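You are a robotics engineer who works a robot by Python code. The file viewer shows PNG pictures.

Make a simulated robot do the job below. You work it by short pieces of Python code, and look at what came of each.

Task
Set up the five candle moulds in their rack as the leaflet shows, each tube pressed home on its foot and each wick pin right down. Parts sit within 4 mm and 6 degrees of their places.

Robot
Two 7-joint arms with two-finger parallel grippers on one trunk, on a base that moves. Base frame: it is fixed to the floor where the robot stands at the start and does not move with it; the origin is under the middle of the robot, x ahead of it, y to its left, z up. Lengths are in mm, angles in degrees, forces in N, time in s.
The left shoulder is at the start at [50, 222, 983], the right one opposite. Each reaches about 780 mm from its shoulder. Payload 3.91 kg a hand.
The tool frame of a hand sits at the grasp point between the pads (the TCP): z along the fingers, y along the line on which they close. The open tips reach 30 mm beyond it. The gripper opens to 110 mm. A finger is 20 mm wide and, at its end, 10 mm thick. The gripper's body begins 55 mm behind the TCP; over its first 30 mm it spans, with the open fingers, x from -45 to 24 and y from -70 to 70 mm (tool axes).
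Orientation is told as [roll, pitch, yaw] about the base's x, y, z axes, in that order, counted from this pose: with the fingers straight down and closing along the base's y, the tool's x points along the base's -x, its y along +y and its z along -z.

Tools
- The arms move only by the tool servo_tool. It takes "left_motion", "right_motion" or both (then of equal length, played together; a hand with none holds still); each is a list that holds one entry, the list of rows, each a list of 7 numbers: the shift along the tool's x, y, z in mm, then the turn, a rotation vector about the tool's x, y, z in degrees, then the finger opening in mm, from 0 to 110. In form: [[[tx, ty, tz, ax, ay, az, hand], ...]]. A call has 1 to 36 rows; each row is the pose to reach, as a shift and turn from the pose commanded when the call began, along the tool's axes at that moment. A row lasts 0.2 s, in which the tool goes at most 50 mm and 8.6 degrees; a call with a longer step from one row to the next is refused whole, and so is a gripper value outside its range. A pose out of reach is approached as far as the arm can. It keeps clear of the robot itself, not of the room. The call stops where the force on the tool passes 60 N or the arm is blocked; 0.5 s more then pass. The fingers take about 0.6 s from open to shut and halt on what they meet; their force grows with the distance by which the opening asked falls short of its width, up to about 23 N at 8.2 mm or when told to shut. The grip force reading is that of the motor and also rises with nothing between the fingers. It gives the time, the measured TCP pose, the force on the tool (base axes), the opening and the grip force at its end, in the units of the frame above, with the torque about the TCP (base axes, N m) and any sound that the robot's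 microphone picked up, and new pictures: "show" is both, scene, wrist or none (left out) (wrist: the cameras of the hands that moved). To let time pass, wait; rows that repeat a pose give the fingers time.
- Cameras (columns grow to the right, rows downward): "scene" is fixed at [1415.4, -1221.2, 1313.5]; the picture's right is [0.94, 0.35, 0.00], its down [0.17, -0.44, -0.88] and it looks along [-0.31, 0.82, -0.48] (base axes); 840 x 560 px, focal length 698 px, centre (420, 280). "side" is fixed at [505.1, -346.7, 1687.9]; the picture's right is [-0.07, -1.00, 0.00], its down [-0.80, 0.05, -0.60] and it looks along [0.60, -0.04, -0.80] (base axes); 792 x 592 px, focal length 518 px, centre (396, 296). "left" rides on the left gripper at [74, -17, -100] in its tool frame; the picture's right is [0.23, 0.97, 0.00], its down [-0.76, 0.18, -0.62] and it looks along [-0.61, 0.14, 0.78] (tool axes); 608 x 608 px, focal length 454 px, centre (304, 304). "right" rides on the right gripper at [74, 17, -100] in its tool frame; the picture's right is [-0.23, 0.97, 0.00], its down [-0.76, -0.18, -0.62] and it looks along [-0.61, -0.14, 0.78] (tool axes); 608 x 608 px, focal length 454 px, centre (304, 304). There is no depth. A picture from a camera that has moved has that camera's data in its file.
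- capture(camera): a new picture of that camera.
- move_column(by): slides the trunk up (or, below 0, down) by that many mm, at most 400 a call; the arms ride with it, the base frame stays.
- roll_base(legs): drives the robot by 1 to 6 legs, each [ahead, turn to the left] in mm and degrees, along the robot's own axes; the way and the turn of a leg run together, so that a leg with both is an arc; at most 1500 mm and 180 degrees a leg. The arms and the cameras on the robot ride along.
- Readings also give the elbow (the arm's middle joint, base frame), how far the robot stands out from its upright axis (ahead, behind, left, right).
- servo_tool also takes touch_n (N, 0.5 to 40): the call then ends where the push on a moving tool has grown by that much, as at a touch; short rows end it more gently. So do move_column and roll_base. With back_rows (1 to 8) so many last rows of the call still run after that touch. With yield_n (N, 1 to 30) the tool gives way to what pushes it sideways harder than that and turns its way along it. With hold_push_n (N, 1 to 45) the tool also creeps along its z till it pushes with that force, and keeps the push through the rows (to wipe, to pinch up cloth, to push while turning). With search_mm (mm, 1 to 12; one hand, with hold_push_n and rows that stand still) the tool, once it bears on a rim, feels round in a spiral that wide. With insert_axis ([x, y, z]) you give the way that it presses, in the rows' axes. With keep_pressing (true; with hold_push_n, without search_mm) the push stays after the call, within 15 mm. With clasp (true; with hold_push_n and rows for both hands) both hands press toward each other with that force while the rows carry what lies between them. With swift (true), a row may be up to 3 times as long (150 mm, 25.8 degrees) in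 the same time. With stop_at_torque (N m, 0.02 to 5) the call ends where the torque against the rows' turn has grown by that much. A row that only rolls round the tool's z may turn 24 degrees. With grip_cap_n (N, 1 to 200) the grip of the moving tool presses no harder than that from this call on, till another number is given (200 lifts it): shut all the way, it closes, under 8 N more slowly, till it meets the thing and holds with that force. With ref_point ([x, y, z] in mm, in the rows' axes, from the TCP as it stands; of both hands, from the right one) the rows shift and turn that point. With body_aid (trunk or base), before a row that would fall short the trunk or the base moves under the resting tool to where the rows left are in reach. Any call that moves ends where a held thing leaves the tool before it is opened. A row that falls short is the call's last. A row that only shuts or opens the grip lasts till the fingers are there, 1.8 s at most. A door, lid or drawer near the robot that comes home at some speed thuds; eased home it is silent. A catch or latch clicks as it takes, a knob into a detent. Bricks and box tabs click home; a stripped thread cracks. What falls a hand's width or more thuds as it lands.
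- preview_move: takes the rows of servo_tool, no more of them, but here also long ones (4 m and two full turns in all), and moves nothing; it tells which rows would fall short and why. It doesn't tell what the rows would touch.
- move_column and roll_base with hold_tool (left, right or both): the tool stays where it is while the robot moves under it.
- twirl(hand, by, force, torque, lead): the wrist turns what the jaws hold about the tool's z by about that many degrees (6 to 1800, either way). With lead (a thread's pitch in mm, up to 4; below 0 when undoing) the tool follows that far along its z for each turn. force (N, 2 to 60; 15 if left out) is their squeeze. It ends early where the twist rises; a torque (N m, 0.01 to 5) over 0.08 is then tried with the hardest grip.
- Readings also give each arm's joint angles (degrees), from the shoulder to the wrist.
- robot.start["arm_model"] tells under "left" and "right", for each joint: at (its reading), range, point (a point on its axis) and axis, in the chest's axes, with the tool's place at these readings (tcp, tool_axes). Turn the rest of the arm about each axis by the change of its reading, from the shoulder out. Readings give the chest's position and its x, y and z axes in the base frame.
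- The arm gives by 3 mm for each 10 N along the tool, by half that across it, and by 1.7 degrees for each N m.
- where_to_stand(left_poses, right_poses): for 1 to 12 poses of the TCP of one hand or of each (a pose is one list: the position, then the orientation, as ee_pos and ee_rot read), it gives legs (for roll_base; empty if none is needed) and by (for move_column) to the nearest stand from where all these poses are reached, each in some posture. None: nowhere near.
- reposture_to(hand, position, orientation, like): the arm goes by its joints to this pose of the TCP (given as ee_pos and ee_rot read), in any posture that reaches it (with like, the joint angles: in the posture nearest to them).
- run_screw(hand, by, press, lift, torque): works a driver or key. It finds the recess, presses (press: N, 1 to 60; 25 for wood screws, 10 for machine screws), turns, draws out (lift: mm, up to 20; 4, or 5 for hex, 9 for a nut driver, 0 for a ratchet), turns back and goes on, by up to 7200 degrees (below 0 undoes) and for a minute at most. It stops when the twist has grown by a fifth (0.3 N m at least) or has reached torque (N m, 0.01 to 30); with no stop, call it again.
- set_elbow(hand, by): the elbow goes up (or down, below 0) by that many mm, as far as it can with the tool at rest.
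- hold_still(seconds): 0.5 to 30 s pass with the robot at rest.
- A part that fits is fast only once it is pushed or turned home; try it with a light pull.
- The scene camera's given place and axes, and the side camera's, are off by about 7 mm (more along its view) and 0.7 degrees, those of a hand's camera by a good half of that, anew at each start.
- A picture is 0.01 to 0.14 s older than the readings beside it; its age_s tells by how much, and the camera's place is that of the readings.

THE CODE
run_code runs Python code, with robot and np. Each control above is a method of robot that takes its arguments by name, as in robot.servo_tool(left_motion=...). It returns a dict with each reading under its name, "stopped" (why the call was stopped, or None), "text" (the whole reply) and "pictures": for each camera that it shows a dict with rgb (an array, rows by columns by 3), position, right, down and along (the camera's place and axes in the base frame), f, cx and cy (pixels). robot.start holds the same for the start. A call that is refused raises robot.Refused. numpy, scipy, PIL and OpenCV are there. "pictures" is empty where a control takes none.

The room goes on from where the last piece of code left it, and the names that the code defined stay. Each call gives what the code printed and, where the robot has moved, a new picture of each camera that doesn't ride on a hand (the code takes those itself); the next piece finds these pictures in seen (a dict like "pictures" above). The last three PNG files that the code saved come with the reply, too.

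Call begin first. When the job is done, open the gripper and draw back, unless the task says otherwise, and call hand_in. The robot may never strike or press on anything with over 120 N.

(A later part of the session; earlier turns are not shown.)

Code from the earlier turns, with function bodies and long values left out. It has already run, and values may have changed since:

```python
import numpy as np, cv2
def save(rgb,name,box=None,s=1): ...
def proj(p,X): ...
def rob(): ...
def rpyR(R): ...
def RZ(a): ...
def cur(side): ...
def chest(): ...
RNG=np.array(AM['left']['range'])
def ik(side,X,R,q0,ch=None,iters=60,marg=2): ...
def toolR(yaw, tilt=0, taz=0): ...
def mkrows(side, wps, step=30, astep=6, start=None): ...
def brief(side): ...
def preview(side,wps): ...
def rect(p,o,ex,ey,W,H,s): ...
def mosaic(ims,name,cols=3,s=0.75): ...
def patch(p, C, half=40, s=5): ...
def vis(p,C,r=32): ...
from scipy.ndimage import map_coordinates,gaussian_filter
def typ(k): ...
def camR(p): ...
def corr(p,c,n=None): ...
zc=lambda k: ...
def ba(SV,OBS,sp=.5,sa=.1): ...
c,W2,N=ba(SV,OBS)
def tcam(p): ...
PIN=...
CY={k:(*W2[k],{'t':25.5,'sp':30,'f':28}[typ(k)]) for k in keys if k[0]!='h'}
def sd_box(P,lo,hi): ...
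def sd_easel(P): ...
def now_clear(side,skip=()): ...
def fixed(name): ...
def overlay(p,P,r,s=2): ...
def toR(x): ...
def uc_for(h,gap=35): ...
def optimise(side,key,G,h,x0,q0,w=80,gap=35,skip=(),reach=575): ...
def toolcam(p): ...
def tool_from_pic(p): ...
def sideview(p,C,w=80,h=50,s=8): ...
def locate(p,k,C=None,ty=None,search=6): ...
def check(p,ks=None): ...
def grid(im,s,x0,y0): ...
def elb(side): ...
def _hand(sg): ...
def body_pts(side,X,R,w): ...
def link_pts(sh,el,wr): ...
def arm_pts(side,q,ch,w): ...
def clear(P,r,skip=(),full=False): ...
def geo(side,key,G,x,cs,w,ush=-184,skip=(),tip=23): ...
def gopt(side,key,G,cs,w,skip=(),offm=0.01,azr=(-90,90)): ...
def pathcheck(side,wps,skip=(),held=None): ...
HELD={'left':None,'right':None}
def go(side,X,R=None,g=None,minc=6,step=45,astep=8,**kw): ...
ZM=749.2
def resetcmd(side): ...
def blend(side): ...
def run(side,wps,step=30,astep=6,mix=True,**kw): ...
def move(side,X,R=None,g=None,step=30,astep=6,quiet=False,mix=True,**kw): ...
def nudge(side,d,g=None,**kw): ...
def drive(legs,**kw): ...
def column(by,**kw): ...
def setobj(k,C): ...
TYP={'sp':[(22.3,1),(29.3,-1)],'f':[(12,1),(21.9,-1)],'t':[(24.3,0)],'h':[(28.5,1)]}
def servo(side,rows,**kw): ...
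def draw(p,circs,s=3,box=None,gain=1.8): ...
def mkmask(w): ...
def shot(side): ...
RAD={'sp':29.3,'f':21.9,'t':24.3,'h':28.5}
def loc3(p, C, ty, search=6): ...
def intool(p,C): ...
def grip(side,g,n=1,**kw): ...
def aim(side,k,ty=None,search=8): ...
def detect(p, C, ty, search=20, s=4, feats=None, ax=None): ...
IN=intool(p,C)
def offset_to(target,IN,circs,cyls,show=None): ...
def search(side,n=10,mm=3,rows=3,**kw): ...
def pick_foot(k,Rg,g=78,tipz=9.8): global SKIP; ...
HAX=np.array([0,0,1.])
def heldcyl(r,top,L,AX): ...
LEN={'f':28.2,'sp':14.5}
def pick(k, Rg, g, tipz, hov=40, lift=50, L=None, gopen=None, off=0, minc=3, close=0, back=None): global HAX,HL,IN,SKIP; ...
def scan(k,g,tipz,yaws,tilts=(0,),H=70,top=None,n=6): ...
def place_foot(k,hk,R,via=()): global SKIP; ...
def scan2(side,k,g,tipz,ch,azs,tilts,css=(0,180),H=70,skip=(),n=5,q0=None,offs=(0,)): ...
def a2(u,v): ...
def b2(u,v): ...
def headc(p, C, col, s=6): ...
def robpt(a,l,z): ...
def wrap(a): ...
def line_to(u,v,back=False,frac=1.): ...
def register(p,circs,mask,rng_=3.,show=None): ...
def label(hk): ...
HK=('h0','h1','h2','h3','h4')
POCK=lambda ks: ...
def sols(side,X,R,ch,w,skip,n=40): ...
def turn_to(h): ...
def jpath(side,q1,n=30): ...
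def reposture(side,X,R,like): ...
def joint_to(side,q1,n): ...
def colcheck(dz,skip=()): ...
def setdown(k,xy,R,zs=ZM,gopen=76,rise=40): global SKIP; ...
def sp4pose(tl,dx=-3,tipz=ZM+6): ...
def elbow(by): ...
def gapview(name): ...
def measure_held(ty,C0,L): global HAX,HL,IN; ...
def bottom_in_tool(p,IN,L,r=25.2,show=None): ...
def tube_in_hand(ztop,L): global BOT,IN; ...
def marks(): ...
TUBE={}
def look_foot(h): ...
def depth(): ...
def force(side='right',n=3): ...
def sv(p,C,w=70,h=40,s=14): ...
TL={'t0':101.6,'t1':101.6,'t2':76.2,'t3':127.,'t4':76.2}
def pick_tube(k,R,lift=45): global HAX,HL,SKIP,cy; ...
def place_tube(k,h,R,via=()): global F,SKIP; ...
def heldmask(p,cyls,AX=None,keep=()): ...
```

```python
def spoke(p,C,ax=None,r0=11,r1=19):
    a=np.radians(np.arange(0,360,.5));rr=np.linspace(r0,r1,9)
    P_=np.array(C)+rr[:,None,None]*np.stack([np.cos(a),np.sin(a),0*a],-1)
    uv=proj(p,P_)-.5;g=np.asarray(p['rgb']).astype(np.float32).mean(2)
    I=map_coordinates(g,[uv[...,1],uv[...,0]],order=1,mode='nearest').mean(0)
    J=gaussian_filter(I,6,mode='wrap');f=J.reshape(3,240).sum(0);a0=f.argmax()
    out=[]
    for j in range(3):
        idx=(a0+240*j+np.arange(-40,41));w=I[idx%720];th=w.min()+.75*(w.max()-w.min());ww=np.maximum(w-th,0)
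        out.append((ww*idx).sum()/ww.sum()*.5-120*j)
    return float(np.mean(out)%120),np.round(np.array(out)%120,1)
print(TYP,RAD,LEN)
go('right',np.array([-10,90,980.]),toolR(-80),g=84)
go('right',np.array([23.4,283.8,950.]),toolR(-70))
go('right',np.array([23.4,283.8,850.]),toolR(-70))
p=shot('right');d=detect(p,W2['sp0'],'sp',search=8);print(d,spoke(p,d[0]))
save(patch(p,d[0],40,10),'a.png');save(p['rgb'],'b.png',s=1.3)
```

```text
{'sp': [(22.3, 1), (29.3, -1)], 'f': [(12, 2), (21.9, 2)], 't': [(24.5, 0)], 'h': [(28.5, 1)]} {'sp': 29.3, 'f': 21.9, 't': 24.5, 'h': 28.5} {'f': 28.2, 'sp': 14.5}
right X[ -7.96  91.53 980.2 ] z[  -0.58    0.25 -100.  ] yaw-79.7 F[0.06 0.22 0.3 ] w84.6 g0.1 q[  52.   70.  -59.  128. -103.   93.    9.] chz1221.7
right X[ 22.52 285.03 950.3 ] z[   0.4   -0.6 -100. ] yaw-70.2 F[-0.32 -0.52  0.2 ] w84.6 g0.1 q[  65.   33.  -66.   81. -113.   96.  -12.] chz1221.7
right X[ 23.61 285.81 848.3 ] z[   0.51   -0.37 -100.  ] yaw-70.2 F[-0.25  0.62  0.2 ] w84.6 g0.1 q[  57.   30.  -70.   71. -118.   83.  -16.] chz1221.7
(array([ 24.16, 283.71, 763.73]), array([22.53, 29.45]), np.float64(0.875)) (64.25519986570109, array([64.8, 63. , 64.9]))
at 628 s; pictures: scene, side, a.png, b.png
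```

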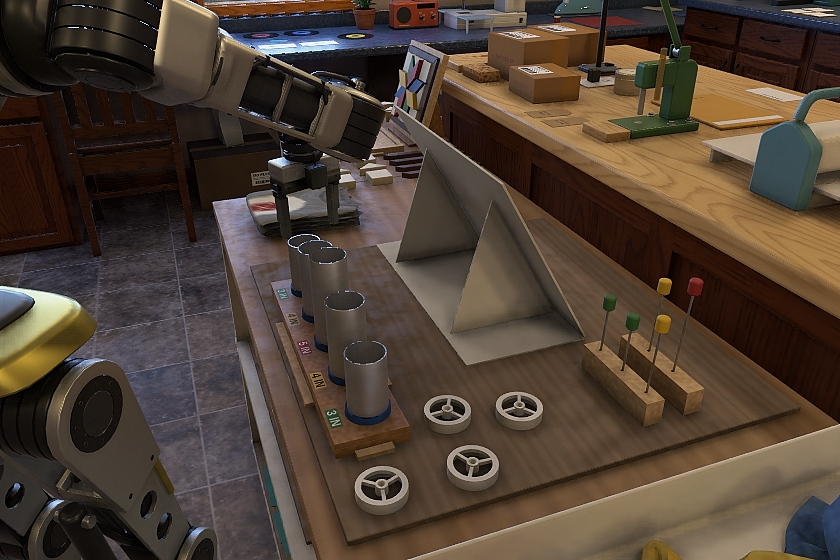

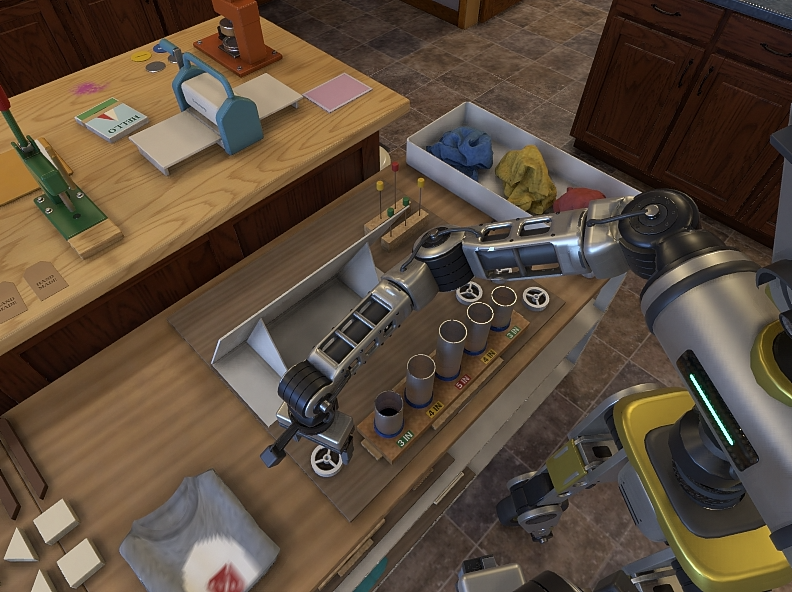

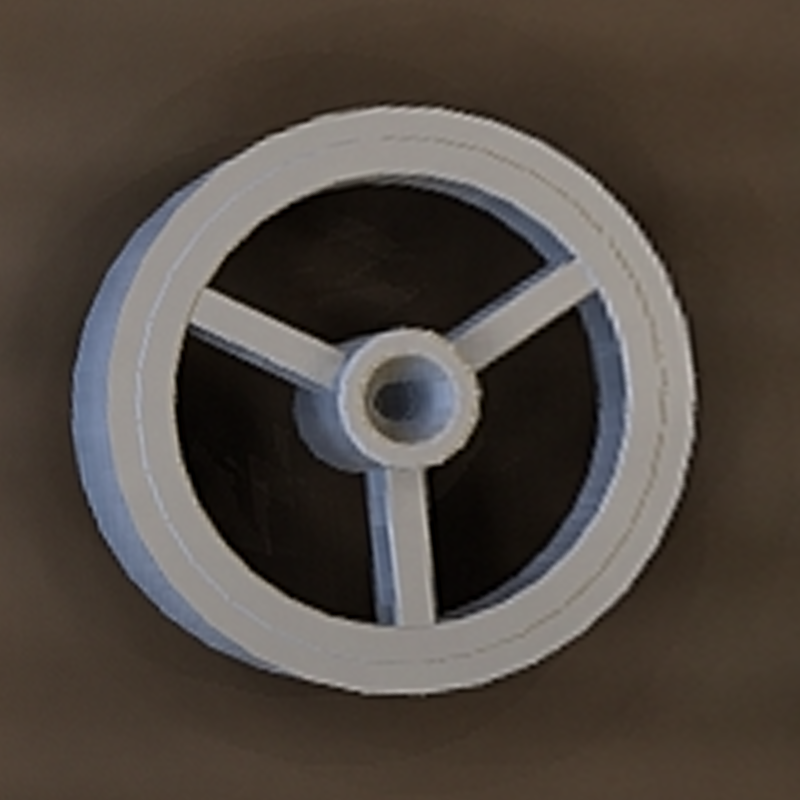

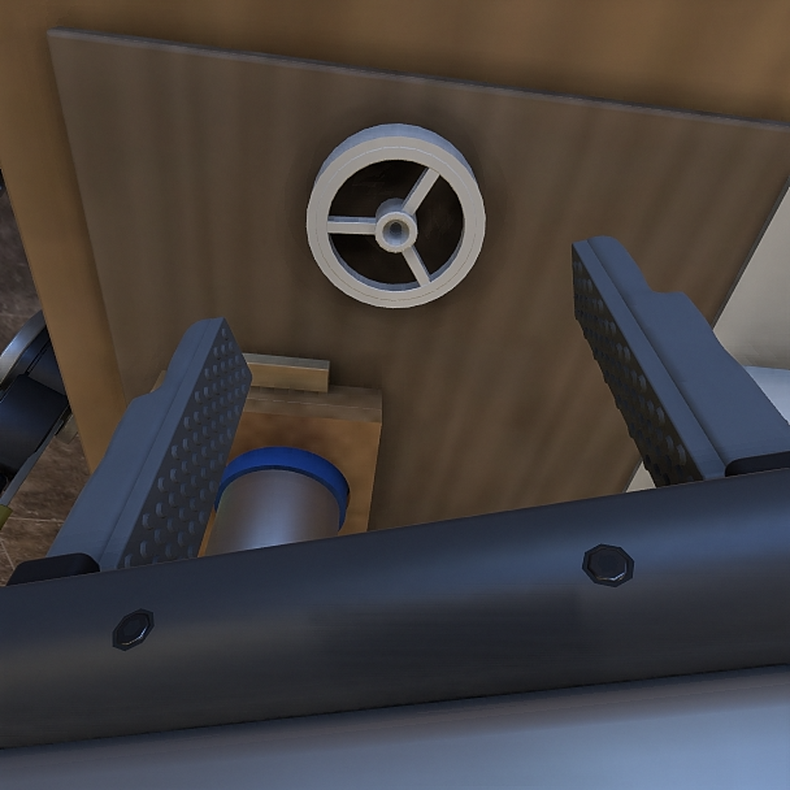

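```python
def sp_in_hand():
    global SPA
    p=shot('right');Xp,Rp=tool_from_pic(p);C=Xp+Rp@IN;d=detect(p,C,'sp',search=3)
    a,al=spoke(p,d[0]);yw=rpyR(Rp)[2];SPA=a-yw
    print('spoke',round(a,1),al,'yaw',round(yw,1),'in tool',intool(p,d[0]),'r',d[1],'q',round(d[2],2));return p
pick('sp0',toolR(-56),74,ZM+4,lift=45)
p=sp_in_hand();print(brief('right'))
```

```text
right X[ 25.47 284.3  833.2 ] z[   0.    0. -100.] yaw-56.1 F[ 0.38 -0.47  0.  ] w84.6 g0.0 q[  57.   29.  -72.   69. -117.   80.  -31.] chz1221.7
   sp0 seen off map by [-0.61  0.16] r [22.57 29.48] q 0.85
right X[ 23.11 282.52 802.1 ] z[   0.    0. -100.] yaw-56.0 F[ 0.11 -0.63 -0.2 ] w74.5 g0.0 q[  55.   27.  -73.   65. -118.   77.  -32.] chz1221.7
   sp0 seen off map by [ 0.84 -0.2 ] r [22.57 29.44] q 0.88
right X[ 23.6  284.75 782.  ] z[  -0.1     0.14 -100.  ] yaw-56.1 F[-0.08  0.21  0.2 ] w74.5 g0.0 q[  54.   25.  -74.   60. -118.   74.  -34.] chz1221.7
grip: width 56.7 force 23.7
right X[ 22.98 283.43 827.3 ] z[   0.    0. -100.] yaw-56.1 F[ 0.41  0.17 -0.2 ] w56.7 g22.7 q[  57.   29.  -73.   69. -117.   80.  -31.] chz1221.7
in tool [-0.28 -0.31 18.05] q 0.6 expected [ 0.01  0.04 18.87]
spoke 63.3 [65.3 60.7 63.9] yaw -56.1 in tool [-0.28 -0.31 18.05] r [22.39 29.3 ] q 0.6
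right X[ 22.98 283.43 827.3 ] z[   0.    0. -100.] yaw-56.1 F[ 0.41  0.17 -0.2 ] w56.7 g22.7 q[  57.   29.  -73.   69. -117.   80.  -31.] chz1221.7
at 634 s; pictures: scene, side, a.png
```

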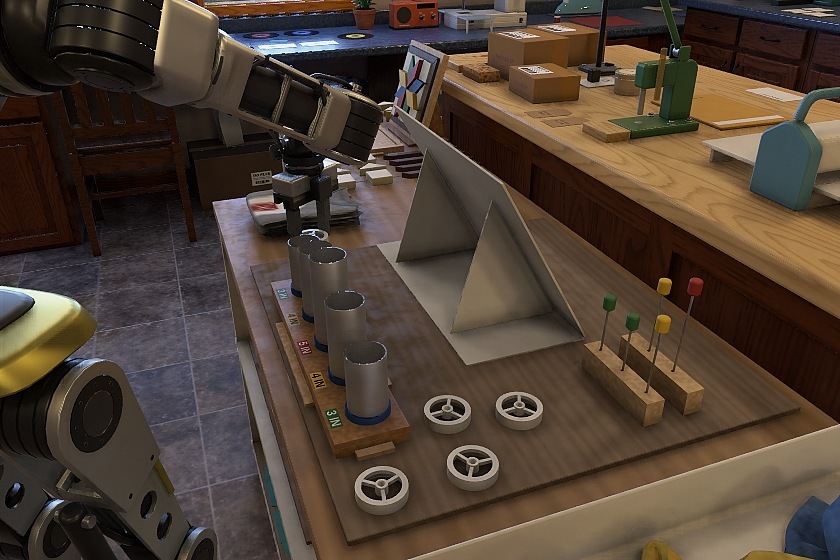

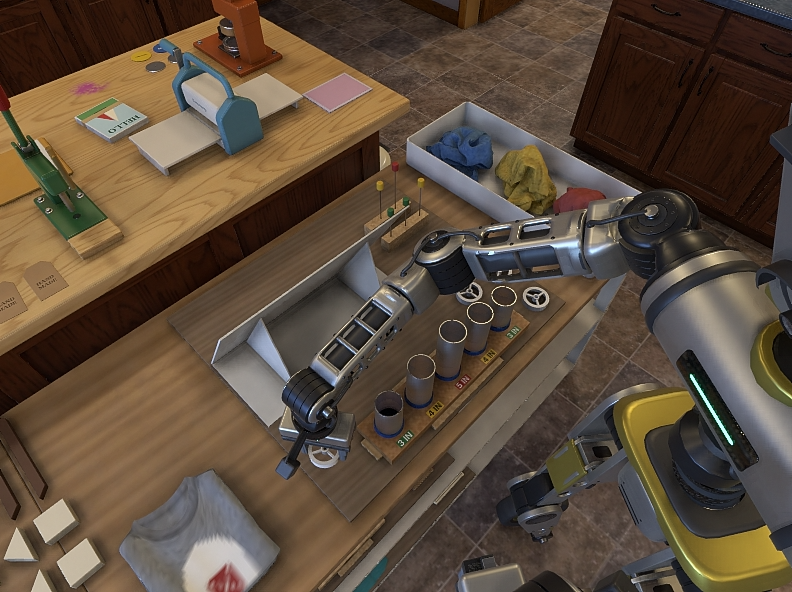

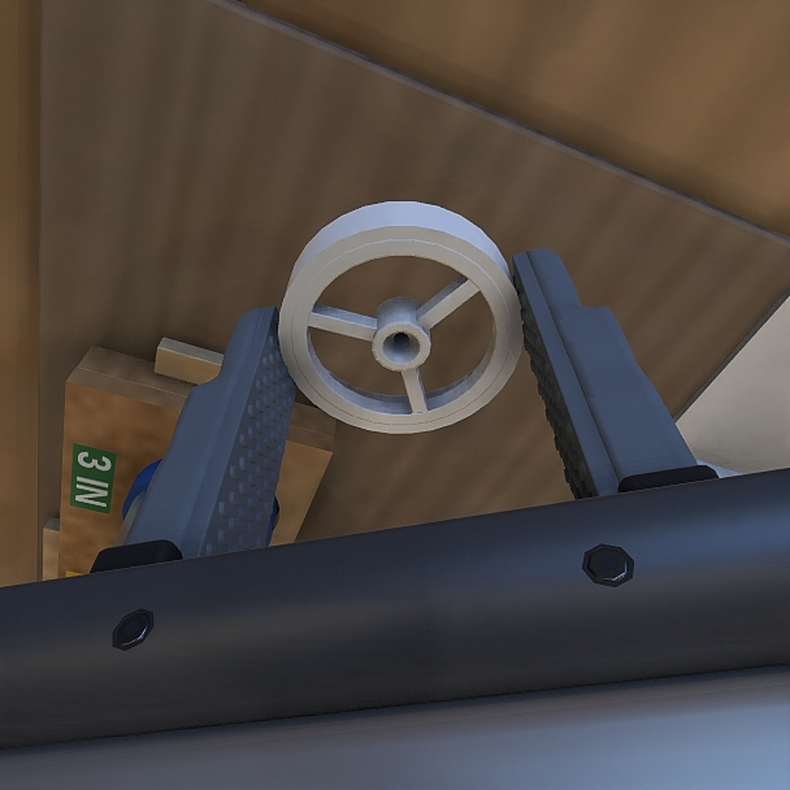

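```python
BOT=IN+HAX*HL;cy=[(IN,30),(BOT,30)]
Rs=toolR(-90);T=W2['t2'].copy();X=T-Rs@BOT
go('right',np.array([23,283,960.]),Rs)
go('right',X+[0,0,70],Rs)
p=shot('right');print(detect(p,T,'t',search=4),T);save(p['rgb'],'a.png',s=1.3)
go('right',X+[0,0,15],Rs,step=20)
KEEP={'t2'}
e=offset_to(T,BOT,[(T,24.6,0)],cy,'b.png')
```

```text
right X[ 22.58 284.18 958.9 ] z[   0.18    0.35 -100.  ] yaw-90.2 F[ 0.36 -0.05 -0.7 ] w56.7 g22.4 q[  65.   34.  -64.   82. -112.   97.    8.] chz1221.7
right X[-11.95 162.91 958.5 ] z[   0.18    0.52 -100.  ] yaw-90.1 F[-0.53 -0.6  -0.2 ] w56.7 g22.6 q[  55.   54.  -62.  115. -109.   97.   20.] chz1221.7
(array([-11.44, 161.67, 857.2 ]), array([24.58]), np.float64(0.75)) [-10.76 160.3  857.2 ]
right X[ -9.38 161.45 902.7 ] z[   0.18    0.35 -100.  ] yaw-90.1 F[ 0.36 -0.05  0.5 ] w56.7 g23.0 q[  49.   54.  -65.  111. -115.   90.   18.] chz1221.7
  no fit; readings [ -0.37   0.08 -13.33]
at 638 s; pictures: scene, side, a.png
```

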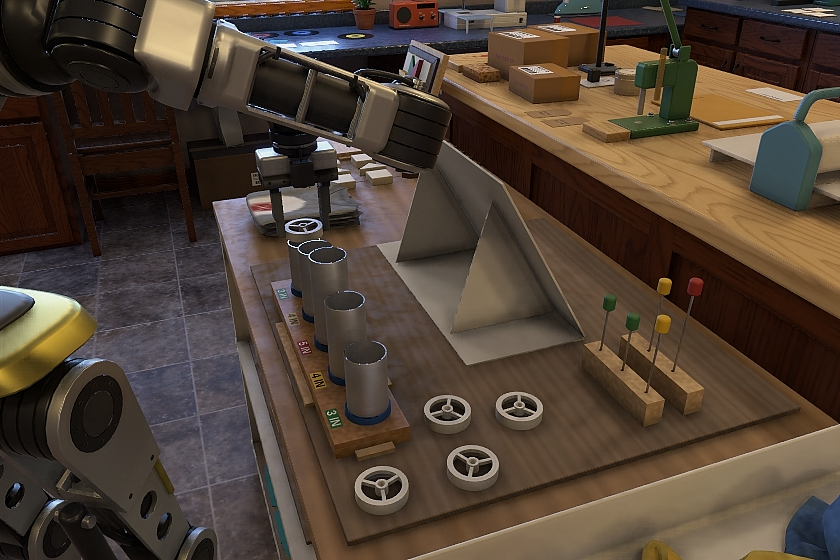

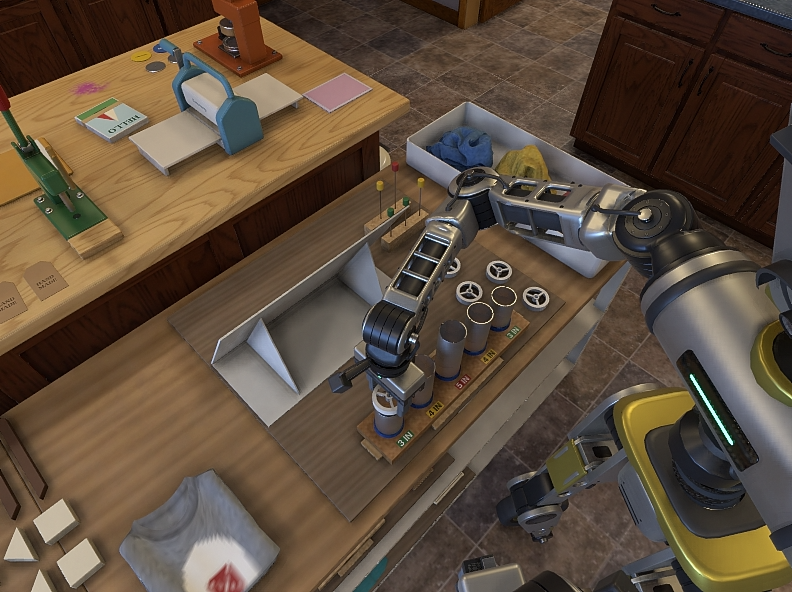

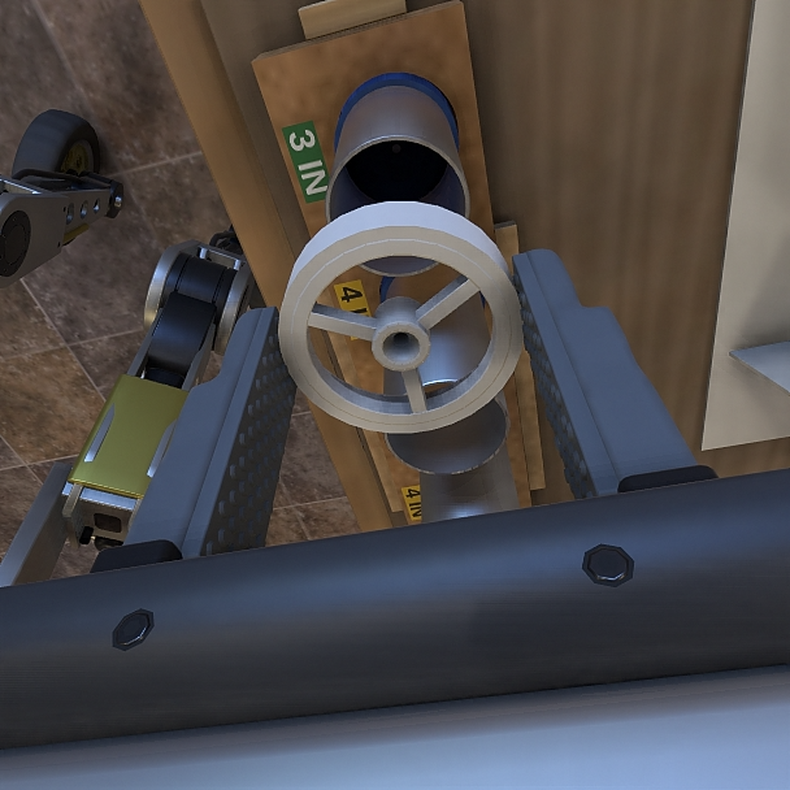

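```python
def spmask(p):
    # fingers and held spider, with its windows left free
    tc=toolcam(p);m=heldmask(p,cy,keep=tuple(k for k in CY if k[0]=='t'));Xp,Rp=tool_from_pic(p)
    a=np.linspace(0,2*np.pi,72,endpoint=False);n=np.c_[np.cos(a),np.sin(a),0*a];C=Xp+Rp@IN
    def disc(C,r):
        w=np.zeros_like(m);cv2.fillConvexPoly(w,cv2.convexHull(np.round(proj(p,C+r*n)-.5).astype(np.int32)),1);return w
    win=disc(C,22.3)&disc(C-[0,0,4.5],22.3)&disc(C-[0,0,14.5],26)
    ob=np.zeros_like(m);cv2.fillConvexPoly(ob,cv2.convexHull(np.round(proj(p,np.vstack([C+[0,0,2]+7*n,C-[0,0,14.5]+7*n]))-.5).astype(np.int32)),1)
    for j in range(3):
        t=np.radians(SPA+rpyR(Rp)[2]+120*j);e=np.array([np.cos(t),np.sin(t),0]);w=np.array([-e[1],e[0],0])
        Q=np.array([C+r*e+s*2.2*w-[0,0,z] for r in(0,24) for s in(-1,1) for z in(0,4.5)])
        cv2.fillConvexPoly(ob,cv2.convexHull(np.round(proj(p,Q)-.5).astype(np.int32)),1)
    return m&(1-(win&(1-ob)))
p=shot('right');m_=spmask(p)
o=cv2.resize(np.clip(np.asarray(p['rgb'])*1.6,0,255).astype(np.uint8),None,fx=3,fy=3,interpolation=cv2.INTER_CUBIC)
a=np.linspace(0,2*np.pi,60,endpoint=False);n_=np.c_[np.cos(a),np.sin(a),0*a]
for q in proj(p,T+24.6*n_)*3:cv2.circle(o,(int(q[0]),int(q[1])),1,(0,255,0),-1)
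cs,_=cv2.findContours(cv2.resize(m_,None,fx=3,fy=3,interpolation=cv2.INTER_NEAREST),cv2.RETR_LIST,cv2.CHAIN_APPROX_NONE);cv2.drawContours(o,cs,-1,(255,0,0),1)
save(o[200:1200,400:1400],'a.png')
Xp,Rp=tool_from_pic(p)
for nm,cc,mk in(('rim',[(T,24.6,0)],m_),('rim outer',[(T,25.2,2)],m_),('marks',marks(),heldmask(p,cy))):
    r=register(p,cc,mk,show='b.png' if nm=='marks' else None);print(nm,r,None if r is None else T+r[0]-(Xp+Rp@BOT))
```

```text
rim None None
rim outer (array([-2.61, -1.57, -1.23]), 24) [ -2.26  -0.38 -14.94]
marks (array([-0.91,  0.49,  0.21]), 51) [ -0.56   1.68 -13.49]
at 638 s; pictures: a.png, b.png
```

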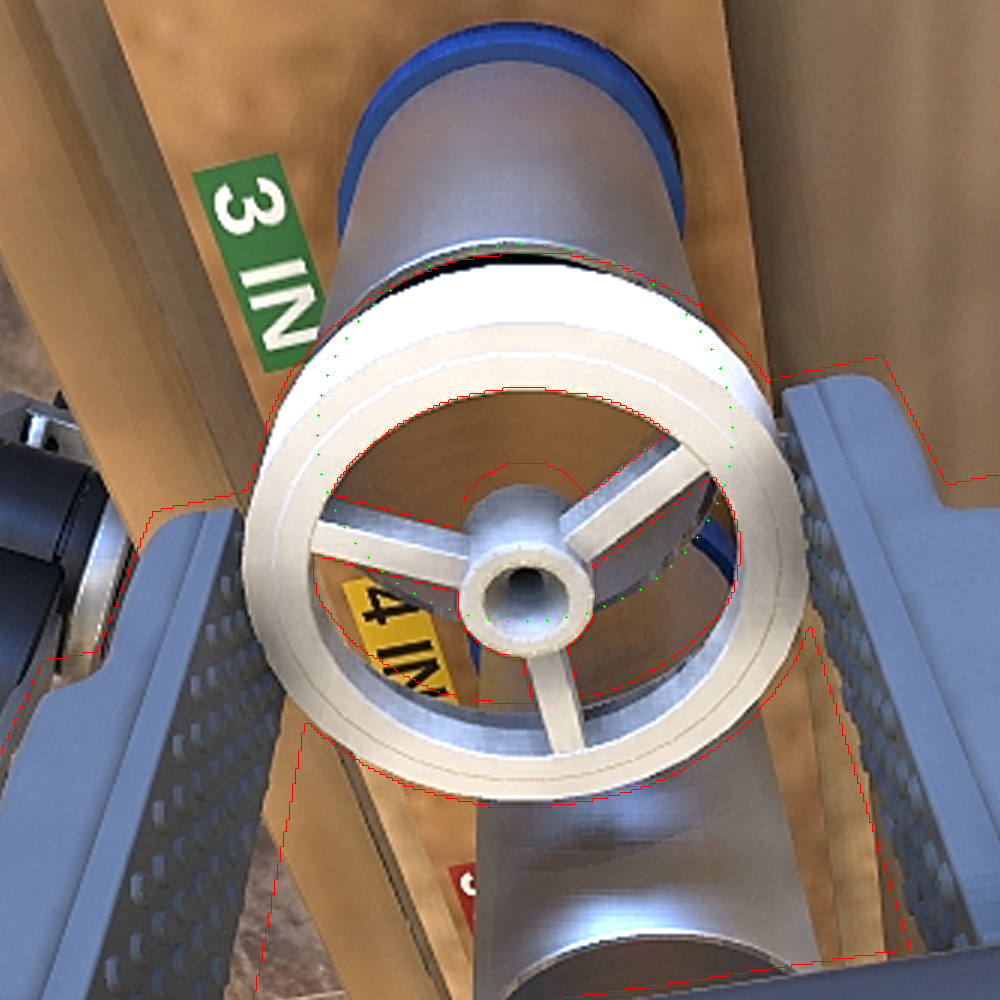

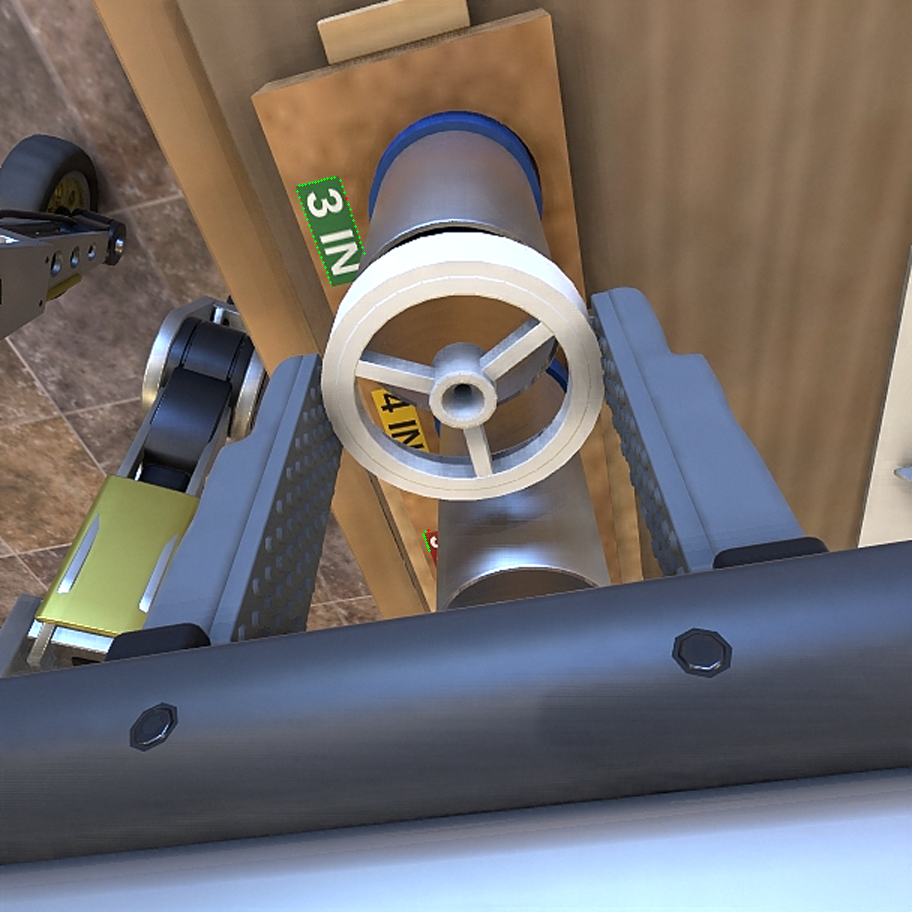

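```python
KEEP=set()
def spdepth(T):
    p=shot('right');Xp,Rp=tool_from_pic(p);o=register(p,marks(),heldmask(p,cy));dz=0 if o is None else o[0][2]
    return T[2]-((Xp[2]-dz+cur('right')[0][2])/2-BOT[2])
for z in(7,3):
    e=offset_to(T,BOT,marks(),cy,'b.png');nudge('right',(e[0],e[1],e[2]+z),step=4,quiet=True)
e=offset_to(T,BOT,marks(),cy)
if np.hypot(*e[:2])>.6:
    nudge('right',(e[0]*.7,e[1]*.7,-.5),quiet=True);e=offset_to(T,BOT,marks(),cy)
r=nudge('right',(0,0,e[2]-13),step=1.0,touch_n=3);print('depth',spdepth(T),force())
p=shot('right');save(p['rgb'],'b.png',s=1.5)
```

```text
to target: camera [ -0.54   1.68 -13.46] n 49 readings [ -0.37   0.08 -13.33]
  to target: camera [-0.36 -0.13 -7.32] n 50 readings [-0.18 -1.77 -7.59]
  to target: camera [ 0.05  0.69 -4.44] n 49 readings [ 0.78 -0.4  -3.66]
  to target: camera [ 0.07  0.69 -4.44] n 49 readings [ 0.79 -0.4  -3.66]
  !! stopped in row 15 (right hand): the force on the tool changed by as much as was asked; the commanded pose now  {}
right X[-11.13 162.33 880.5 ] z[   0.18    0.35 -100.  ] yaw-90.1 F[-0.24 -0.72  0.9 ] w56.7 g22.8 q[  47.   52.  -66.  109. -117.   87.   17.] chz1221.7
depth 9.239931366619658 [-0.24  0.13  0.23]
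at 644 s; pictures: scene, side, b.png
```

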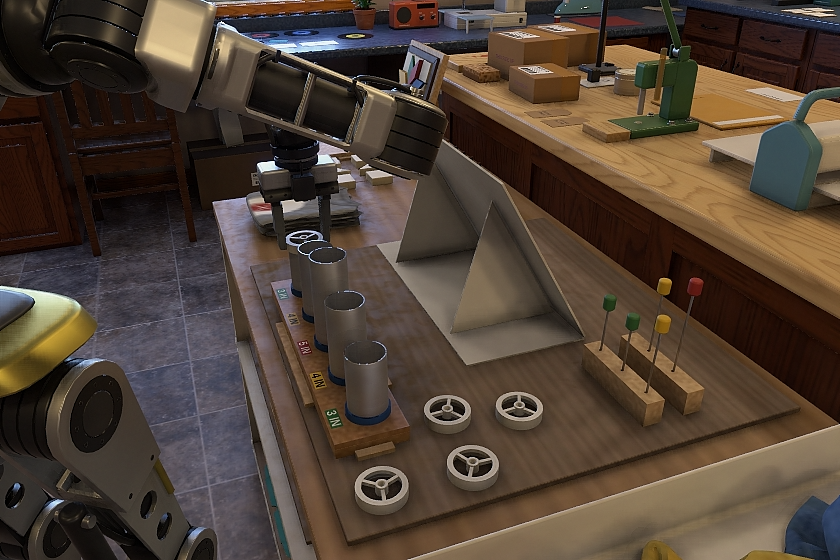

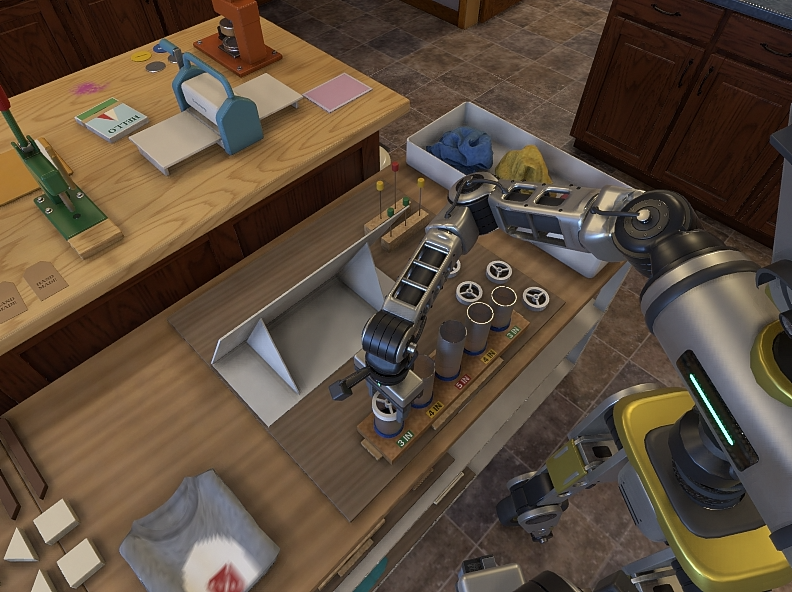

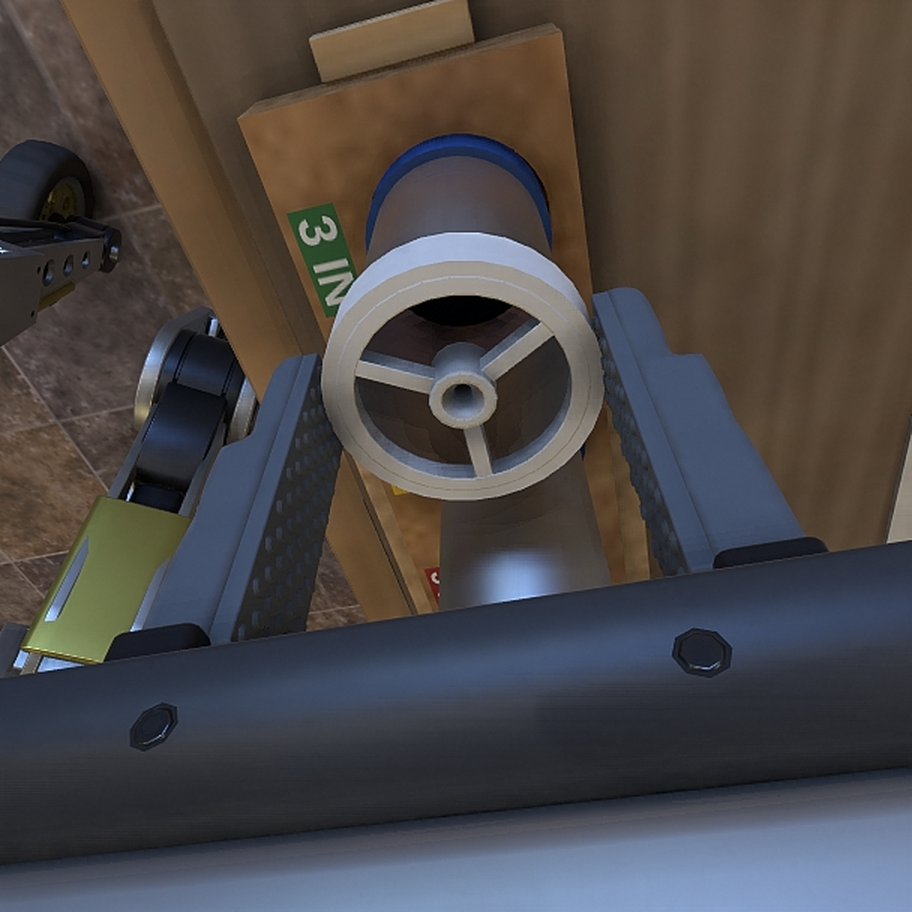

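```python
def seat_sp(k,T,fmax=8):
    for i in range(5):
        r=nudge('right',(0,0,-1.3),quiet=True);f=force();print('   depth',round(spdepth(T),1),'F',f,r.get('heard',''))
        if f[2]>fmax:break
    nudge('right',(0,0,1.3*(i+1)-.5),quiet=True);grip('right',72);HELD['right']=None
    nudge('right',(0,0,40),step=10);setobj(k,T+[0,0,5])
    p=shot('right');o=loc3(p,W2[k],'sp');d=detect(p,W2[k],'sp',search=4);print('spider',o,d,spoke(p,d[0]))
    save(p['rgb'],'b.png',s=1.3);save(patch(p,d[0],40,8),'a.png')
seat_sp('sp0',T)
```

```text
depth 8.9 F [-1.16  0.05  2.63] 
   depth 8.9 F [-0.72 -0.43  6.89] 
   depth 8.5 F [-0.72 -0.99  8.88] 
grip: width 72.0 force 0.1
right X[-10.26 160.75 919.1 ] z[  -0.18   -0.17 -100.  ] yaw-90.2 F[-0.31 -0.66  0.5 ] w72.0 g0.0 q[  51.   54.  -64.  112. -113.   92.   18.] chz1219.9
spider (array([-11.07, 160.12, 862.63]), np.float64(0.8055555555555556)) (array([-11.12, 159.91, 862.2 ]), array([22.45, 29.38]), np.float64(0.8055555555555556)) (29.80457354735326, array([30.6, 28.9, 29.9]))
at 649 s; pictures: scene, side, b.png, a.png
```

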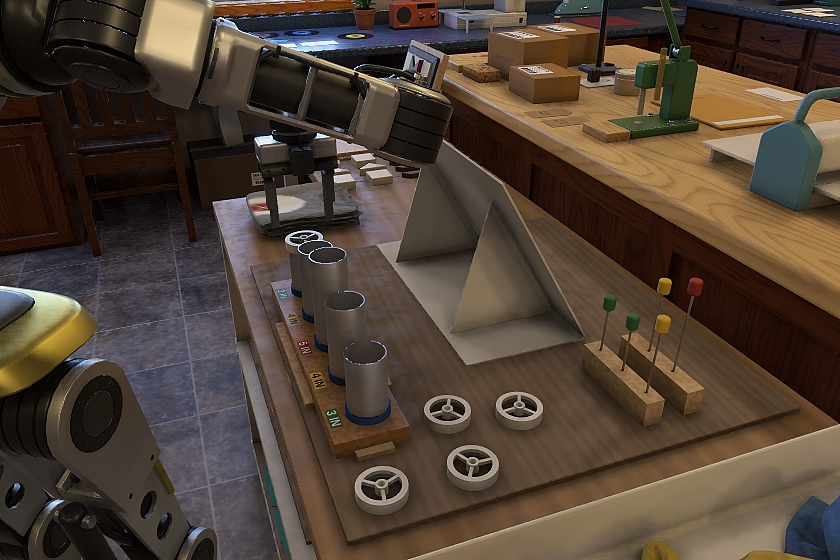

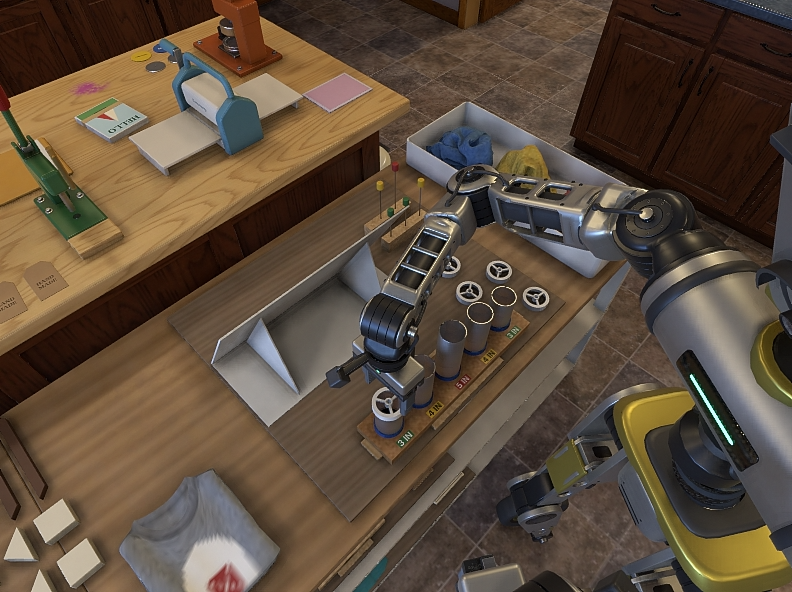

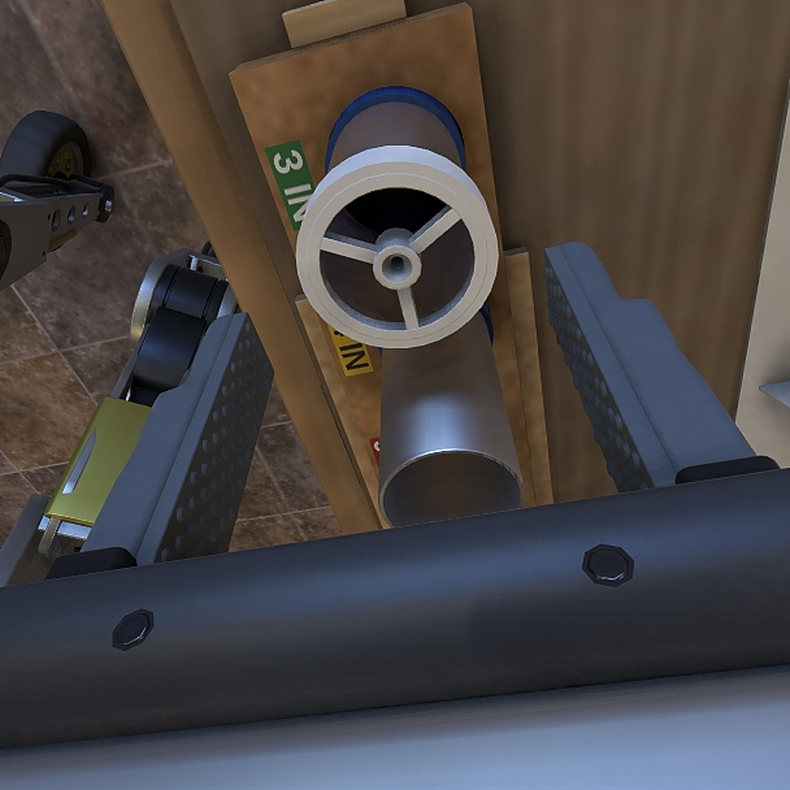

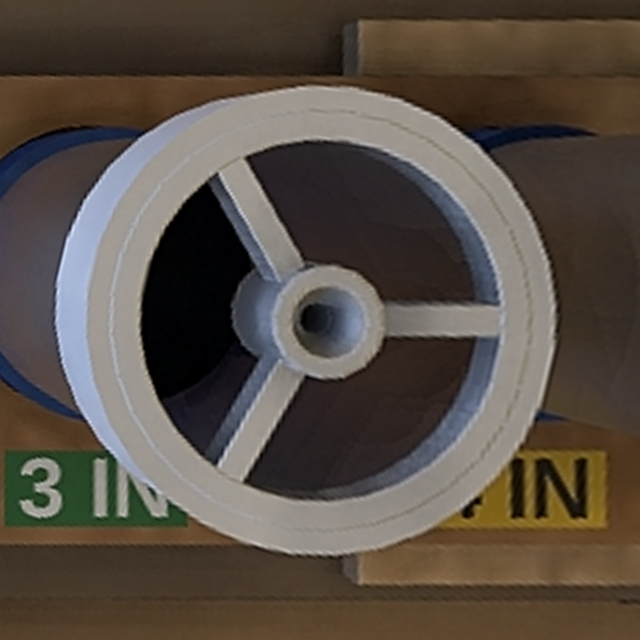

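```python
c,Rc=chest();print(c,Rc,rob());print([j['range'] for j in robot.start['arm_model']['right']['joints']] if 'joints' in robot.start['arm_model']['right'] else robot.start['arm_model']['right'].keys())
```

```text
[-424.15  -29.73 1219.9 ] [[ 0.57 -0.82  0.  ]
 [ 0.82  0.57  0.  ]
 [ 0.    0.    1.  ]] [-423.27  -29.18   55.2 ]
dict_keys(['at', 'range', 'point', 'axis', 'slides', 'tcp', 'tool_axes'])
at 649 s; pictures: none, as the robot has not moved
```

```python
print(RNG)
def reach(ch,X,R,q0=(50,70,-65,120,-110,88,10)):
    q,e=ik('right',np.array(X,float),R,q0,ch,marg=5)
    return e<1 and q[3]>22,q
tg={k:[(*W2[k][:2],z) for z in(783,850)] for k in('sp1','sp2','sp3','sp4')}
for h in HK: tg[h]=[(*W2[h][:2],W2[TUBE[h]][2]+z) for z in(20,110)]
for h in HK: tg['p'+h]=[(*W2[h][:2],W2[TUBE[h]][2]+TL[TUBE[h]]+75)]
for k in PIN: tg[k]=[(*PIN[k][:2],PIN[k][2]+z) for z in(15,90)]
for v in(-180,-230,-280,-330):
  for hd in(55,66,77,88):
    for cz in(1220,1140):
        ch=(np.array([-420.,v,cz]),RZ(hd))
        bad=[k for k,P_ in tg.items() if not all(reach(ch,X,toolR(-90))[0] for X in P_)]
        print(v,hd,cz,bad)
```

```text
[[ -66.  170.]
 [ -23.  147.]
 [-147.  147.]
 [   2.  144.]
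 [-164.  164.]
 [-115.  115.]
 [-172.  172.]]
-180 55 1220 ['h4', 'ph4', 'red', 'y1']
-180 55 1140 ['sp1', 'h4', 'ph4', 'red', 'y1']
-180 66 1220 ['sp1', 'h3', 'h4', 'ph3', 'ph4', 'red', 'y1']
-180 66 1140 ['sp1', 'h3', 'h4', 'ph4']
-180 77 1220 ['sp1', 'h3', 'h4', 'ph3', 'ph4', 'red', 'y1']
-180 77 1140 ['sp1', 'h3', 'h4', 'ph3', 'ph4']
-180 88 1220 ['sp1', 'h2', 'h3', 'h4', 'ph3', 'ph4', 'red', 'y1']
-180 88 1140 ['sp1', 'h2', 'h3', 'h4', 'ph3', 'ph4', 'red']
-230 55 1220 ['red', 'y1']
-230 55 1140 ['sp1', 'red', 'y1']
-230 66 1220 ['h4', 'ph4', 'red', 'y1']
-230 66 1140 ['sp1', 'h4', 'ph4', 'y1']
-230 77 1220 ['sp1', 'h3', 'h4', 'ph3', 'ph4', 'y1']
-230 77 1140 ['sp1', 'h3', 'h4', 'ph4']
-230 88 1220 ['sp1', 'sp4', 'h3', 'h4', 'ph3', 'ph4', 'red', 'y1']
-230 88 1140 ['sp1', 'h3', 'h4', 'ph3', 'ph4']
-280 55 1220 ['h0', 'red', 'y1']
-280 55 1140 ['sp1', 'red', 'y1']
-280 66 1220 ['red', 'y1']
-280 66 1140 ['sp1', 'red', 'y1']
-280 77 1220 ['sp1', 'h4', 'ph4', 'y1']
-280 77 1140 ['sp1', 'h4', 'ph4']
-280 88 1220 ['sp1', 'h4', 'ph4', 'red', 'y1']
-280 88 1140 ['sp1', 'h4', 'ph4']
-330 55 1220 ['h0', 'ph0', 'red', 'y1', 'g1']
-330 55 1140 ['h0', 'ph0', 'red', 'y1', 'g1']
-330 66 1220 ['h0', 'red', 'y1']
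-330 66 1140 ['sp1', 'red', 'y1']
-330 77 1220 ['red', 'y1']
-330 77 1140 ['sp1', 'y1']
-330 88 1220 ['sp1', 'h4', 'ph4', 'red', 'y1']
-330 88 1140 ['sp1', 'h4', 'ph4', 'y1']
at 649 s; pictures: none, as the robot has not moved
```

```python
go('right',np.array([-10,150,1060.]),toolR(-90))
go('right',np.array([-10,60,1060.]),toolR(-90))
turn_to(90); drive([(-255,0)]); turn_to(66)
print(rob(),cur('right')[0],now_clear('right'))
for k in('sp1','sp2','sp3','sp4'): scan(k,74,ZM+4,range(-165,0,15),n=11)
```

```text
right X[  -8.94  152.26 1061.6 ] z[  -0.     -0.17 -100.  ] yaw-90.2 F[ 0.08 -0.21  0.7 ] w72.0 g0.1 q[ 70.  57. -61. 118. -94. 106.  23.] chz1224.3
right X[  -8.33   59.2  1060.1 ] z[   0.    0. -100.] yaw-89.5 F[ 0.03  0.64 -0.6 ] w72.0 g0.0 q[ 65.  78. -57. 133. -88. 100.  19.] chz1224.2
robot [-426.72  -32.8    90.7 ] centre to edge 314 None
robot [-420.52 -284.49   90.5 ] centre to edge 308 None
robot [-419.61 -288.9    66.  ] centre to edge 307 None
[-419.61 -288.9    66.  ] [ -28.25 -119.74 1058.9 ] clear 145 (t3) easel 173
sp1 38.8 sp4 -135 0 [  26.   87.  -93.  125. -145.   43.   84.]
sp1 37.7 t4 -150 0 [  26.   87.  -93.  125. -145.   43.   99.]
sp1 35.6 t4 -15 0 [  26.   87.  -93.  125. -145.   43.  -36.]
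sp1 35.3 t4 -45 0 [  26.   87.  -93.  125. -145.   43.   -6.]
sp1 32.5 t4 -165 0 [  26.   87.  -93.  125. -145.   43.  114.]
sp1 32.1 t4 -30 0 [  26.   87.  -93.  125. -145.   43.  -21.]
sp1 31.4 t4 -60 0 [  26.   87.  -93.  125. -145.   43.    9.]
sp1 31.1 sp4 -120 0 [  26.   87.  -93.  125. -145.   43.   69.]
sp1 24.3 t4 -105 0 [  26.   87.  -93.  125. -145.   43.   54.]
sp1 22.6 t4 -75 0 [  26.   87.  -93.  125. -145.   43.   24.]
sp1 20.6 t4 -90 0 [  26.   87.  -93.  125. -145.   43.   39.]
sp2 52.3 sp4 -15 0 [ 34.  81. -77.  84. -95.  47. -95.]
sp2 45.9 sp4 -30 0 [ 34.  81. -77.  84. -95.  47. -80.]
sp2 38.3 sp3 -45 0 [ 34.  81. -77.  84. -95.  47. -65.]
sp2 36.5 sp3 -165 0 [ 34.  81. -77.  84. -95.  47.  55.]
sp2 27.8 sp3 -60 0 [ 34.  81. -77.  84. -95.  47. -50.]
sp2 26.1 sp3 -150 0 [ 34.  81. -77.  84. -95.  47.  40.]
sp2 18.9 sp3 -75 0 [ 34.  81. -77.  84. -95.  47. -35.]
sp2 17.7 sp3 -135 0 [ 34.  81. -77.  84. -95.  47.  25.]
sp2 13.5 sp3 -90 0 [ 34.  81. -77.  84. -95.  47. -20.]
sp2 13.0 sp3 -120 0 [ 34.  81. -77.  84. -95.  47.  10.]
sp2 13.0 sp3 -105 0 [ 34.  81. -77.  84. -95.  47.  -5.]
sp3 21.7 t4 -150 0 [  33.   80.  -78.  101. -112.   49.   64.]
sp3 21.4 sp4 -165 0 [  33.   80.  -78.  101. -112.   49.   79.]
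sp3 21.0 t4 -60 0 [  33.   80.  -78.  101. -112.   49.  -26.]
sp3 19.0 t4 -15 0 [  33.   80.  -78.  101. -112.   49.  -71.]
sp3 17.8 t1 -45 0 [  33.   80.  -78.  101. -112.   49.  -41.]
sp3 16.8 t1 -30 0 [  33.   80.  -78.  101. -112.   49.  -56.]
sp3 13.2 t4 -135 0 [  33.   80.  -78.  101. -112.   49.   49.]
sp3 13.0 sp2 -105 0 [  33.   80.  -78.  101. -112.   49.   19.]
sp3 13.0 t4 -75 0 [  33.   80.  -78.  101. -112.   49.  -11.]
sp3 12.1 t4 -90 0 [  33.   80.  -78.  101. -112.   49.    4.]
sp3 11.9 t4 -120 0 [  33.   80.  -78.  101. -112.   49.   34.]
sp4 37.4 sp3 -135 0 [  31.   92.  -91.  109. -117.   34.   52.]
sp4 32.9 sp1 -60 0 [  31.   92.  -91.  109. -117.   34.  -23.]
sp4 31.1 sp1 -120 0 [  31.   92.  -91.  109. -117.   34.   37.]
sp4 28.9 sp3 -45 0 [  31.   92.  -91.  109. -117.   34.  -38.]
sp4 28.0 sp3 -150 0 [  31.   92.  -91.  109. -117.   34.   67.]
sp4 27.7 sp1 -75 0 [  31.   92.  -91.  109. -117.   34.   -8.]
sp4 27.0 sp1 -105 0 [  31.   92.  -91.  109. -117.   34.   22.]
sp4 27.0 sp1 -90 0 [  31.   92.  -91.  109. -117.   34.    7.]
sp4 21.9 sp3 -30 0 [  31.   92.  -91.  109. -117.   34.  -53.]
sp4 21.4 sp3 -165 0 [  31.   92.  -91.  109. -117.   34.   82.]
sp4 19.1 sp3 -15 0 [  31.   92.  -91.  109. -117.   34.  -68.]
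at 658 s; pictures: scene, side
```

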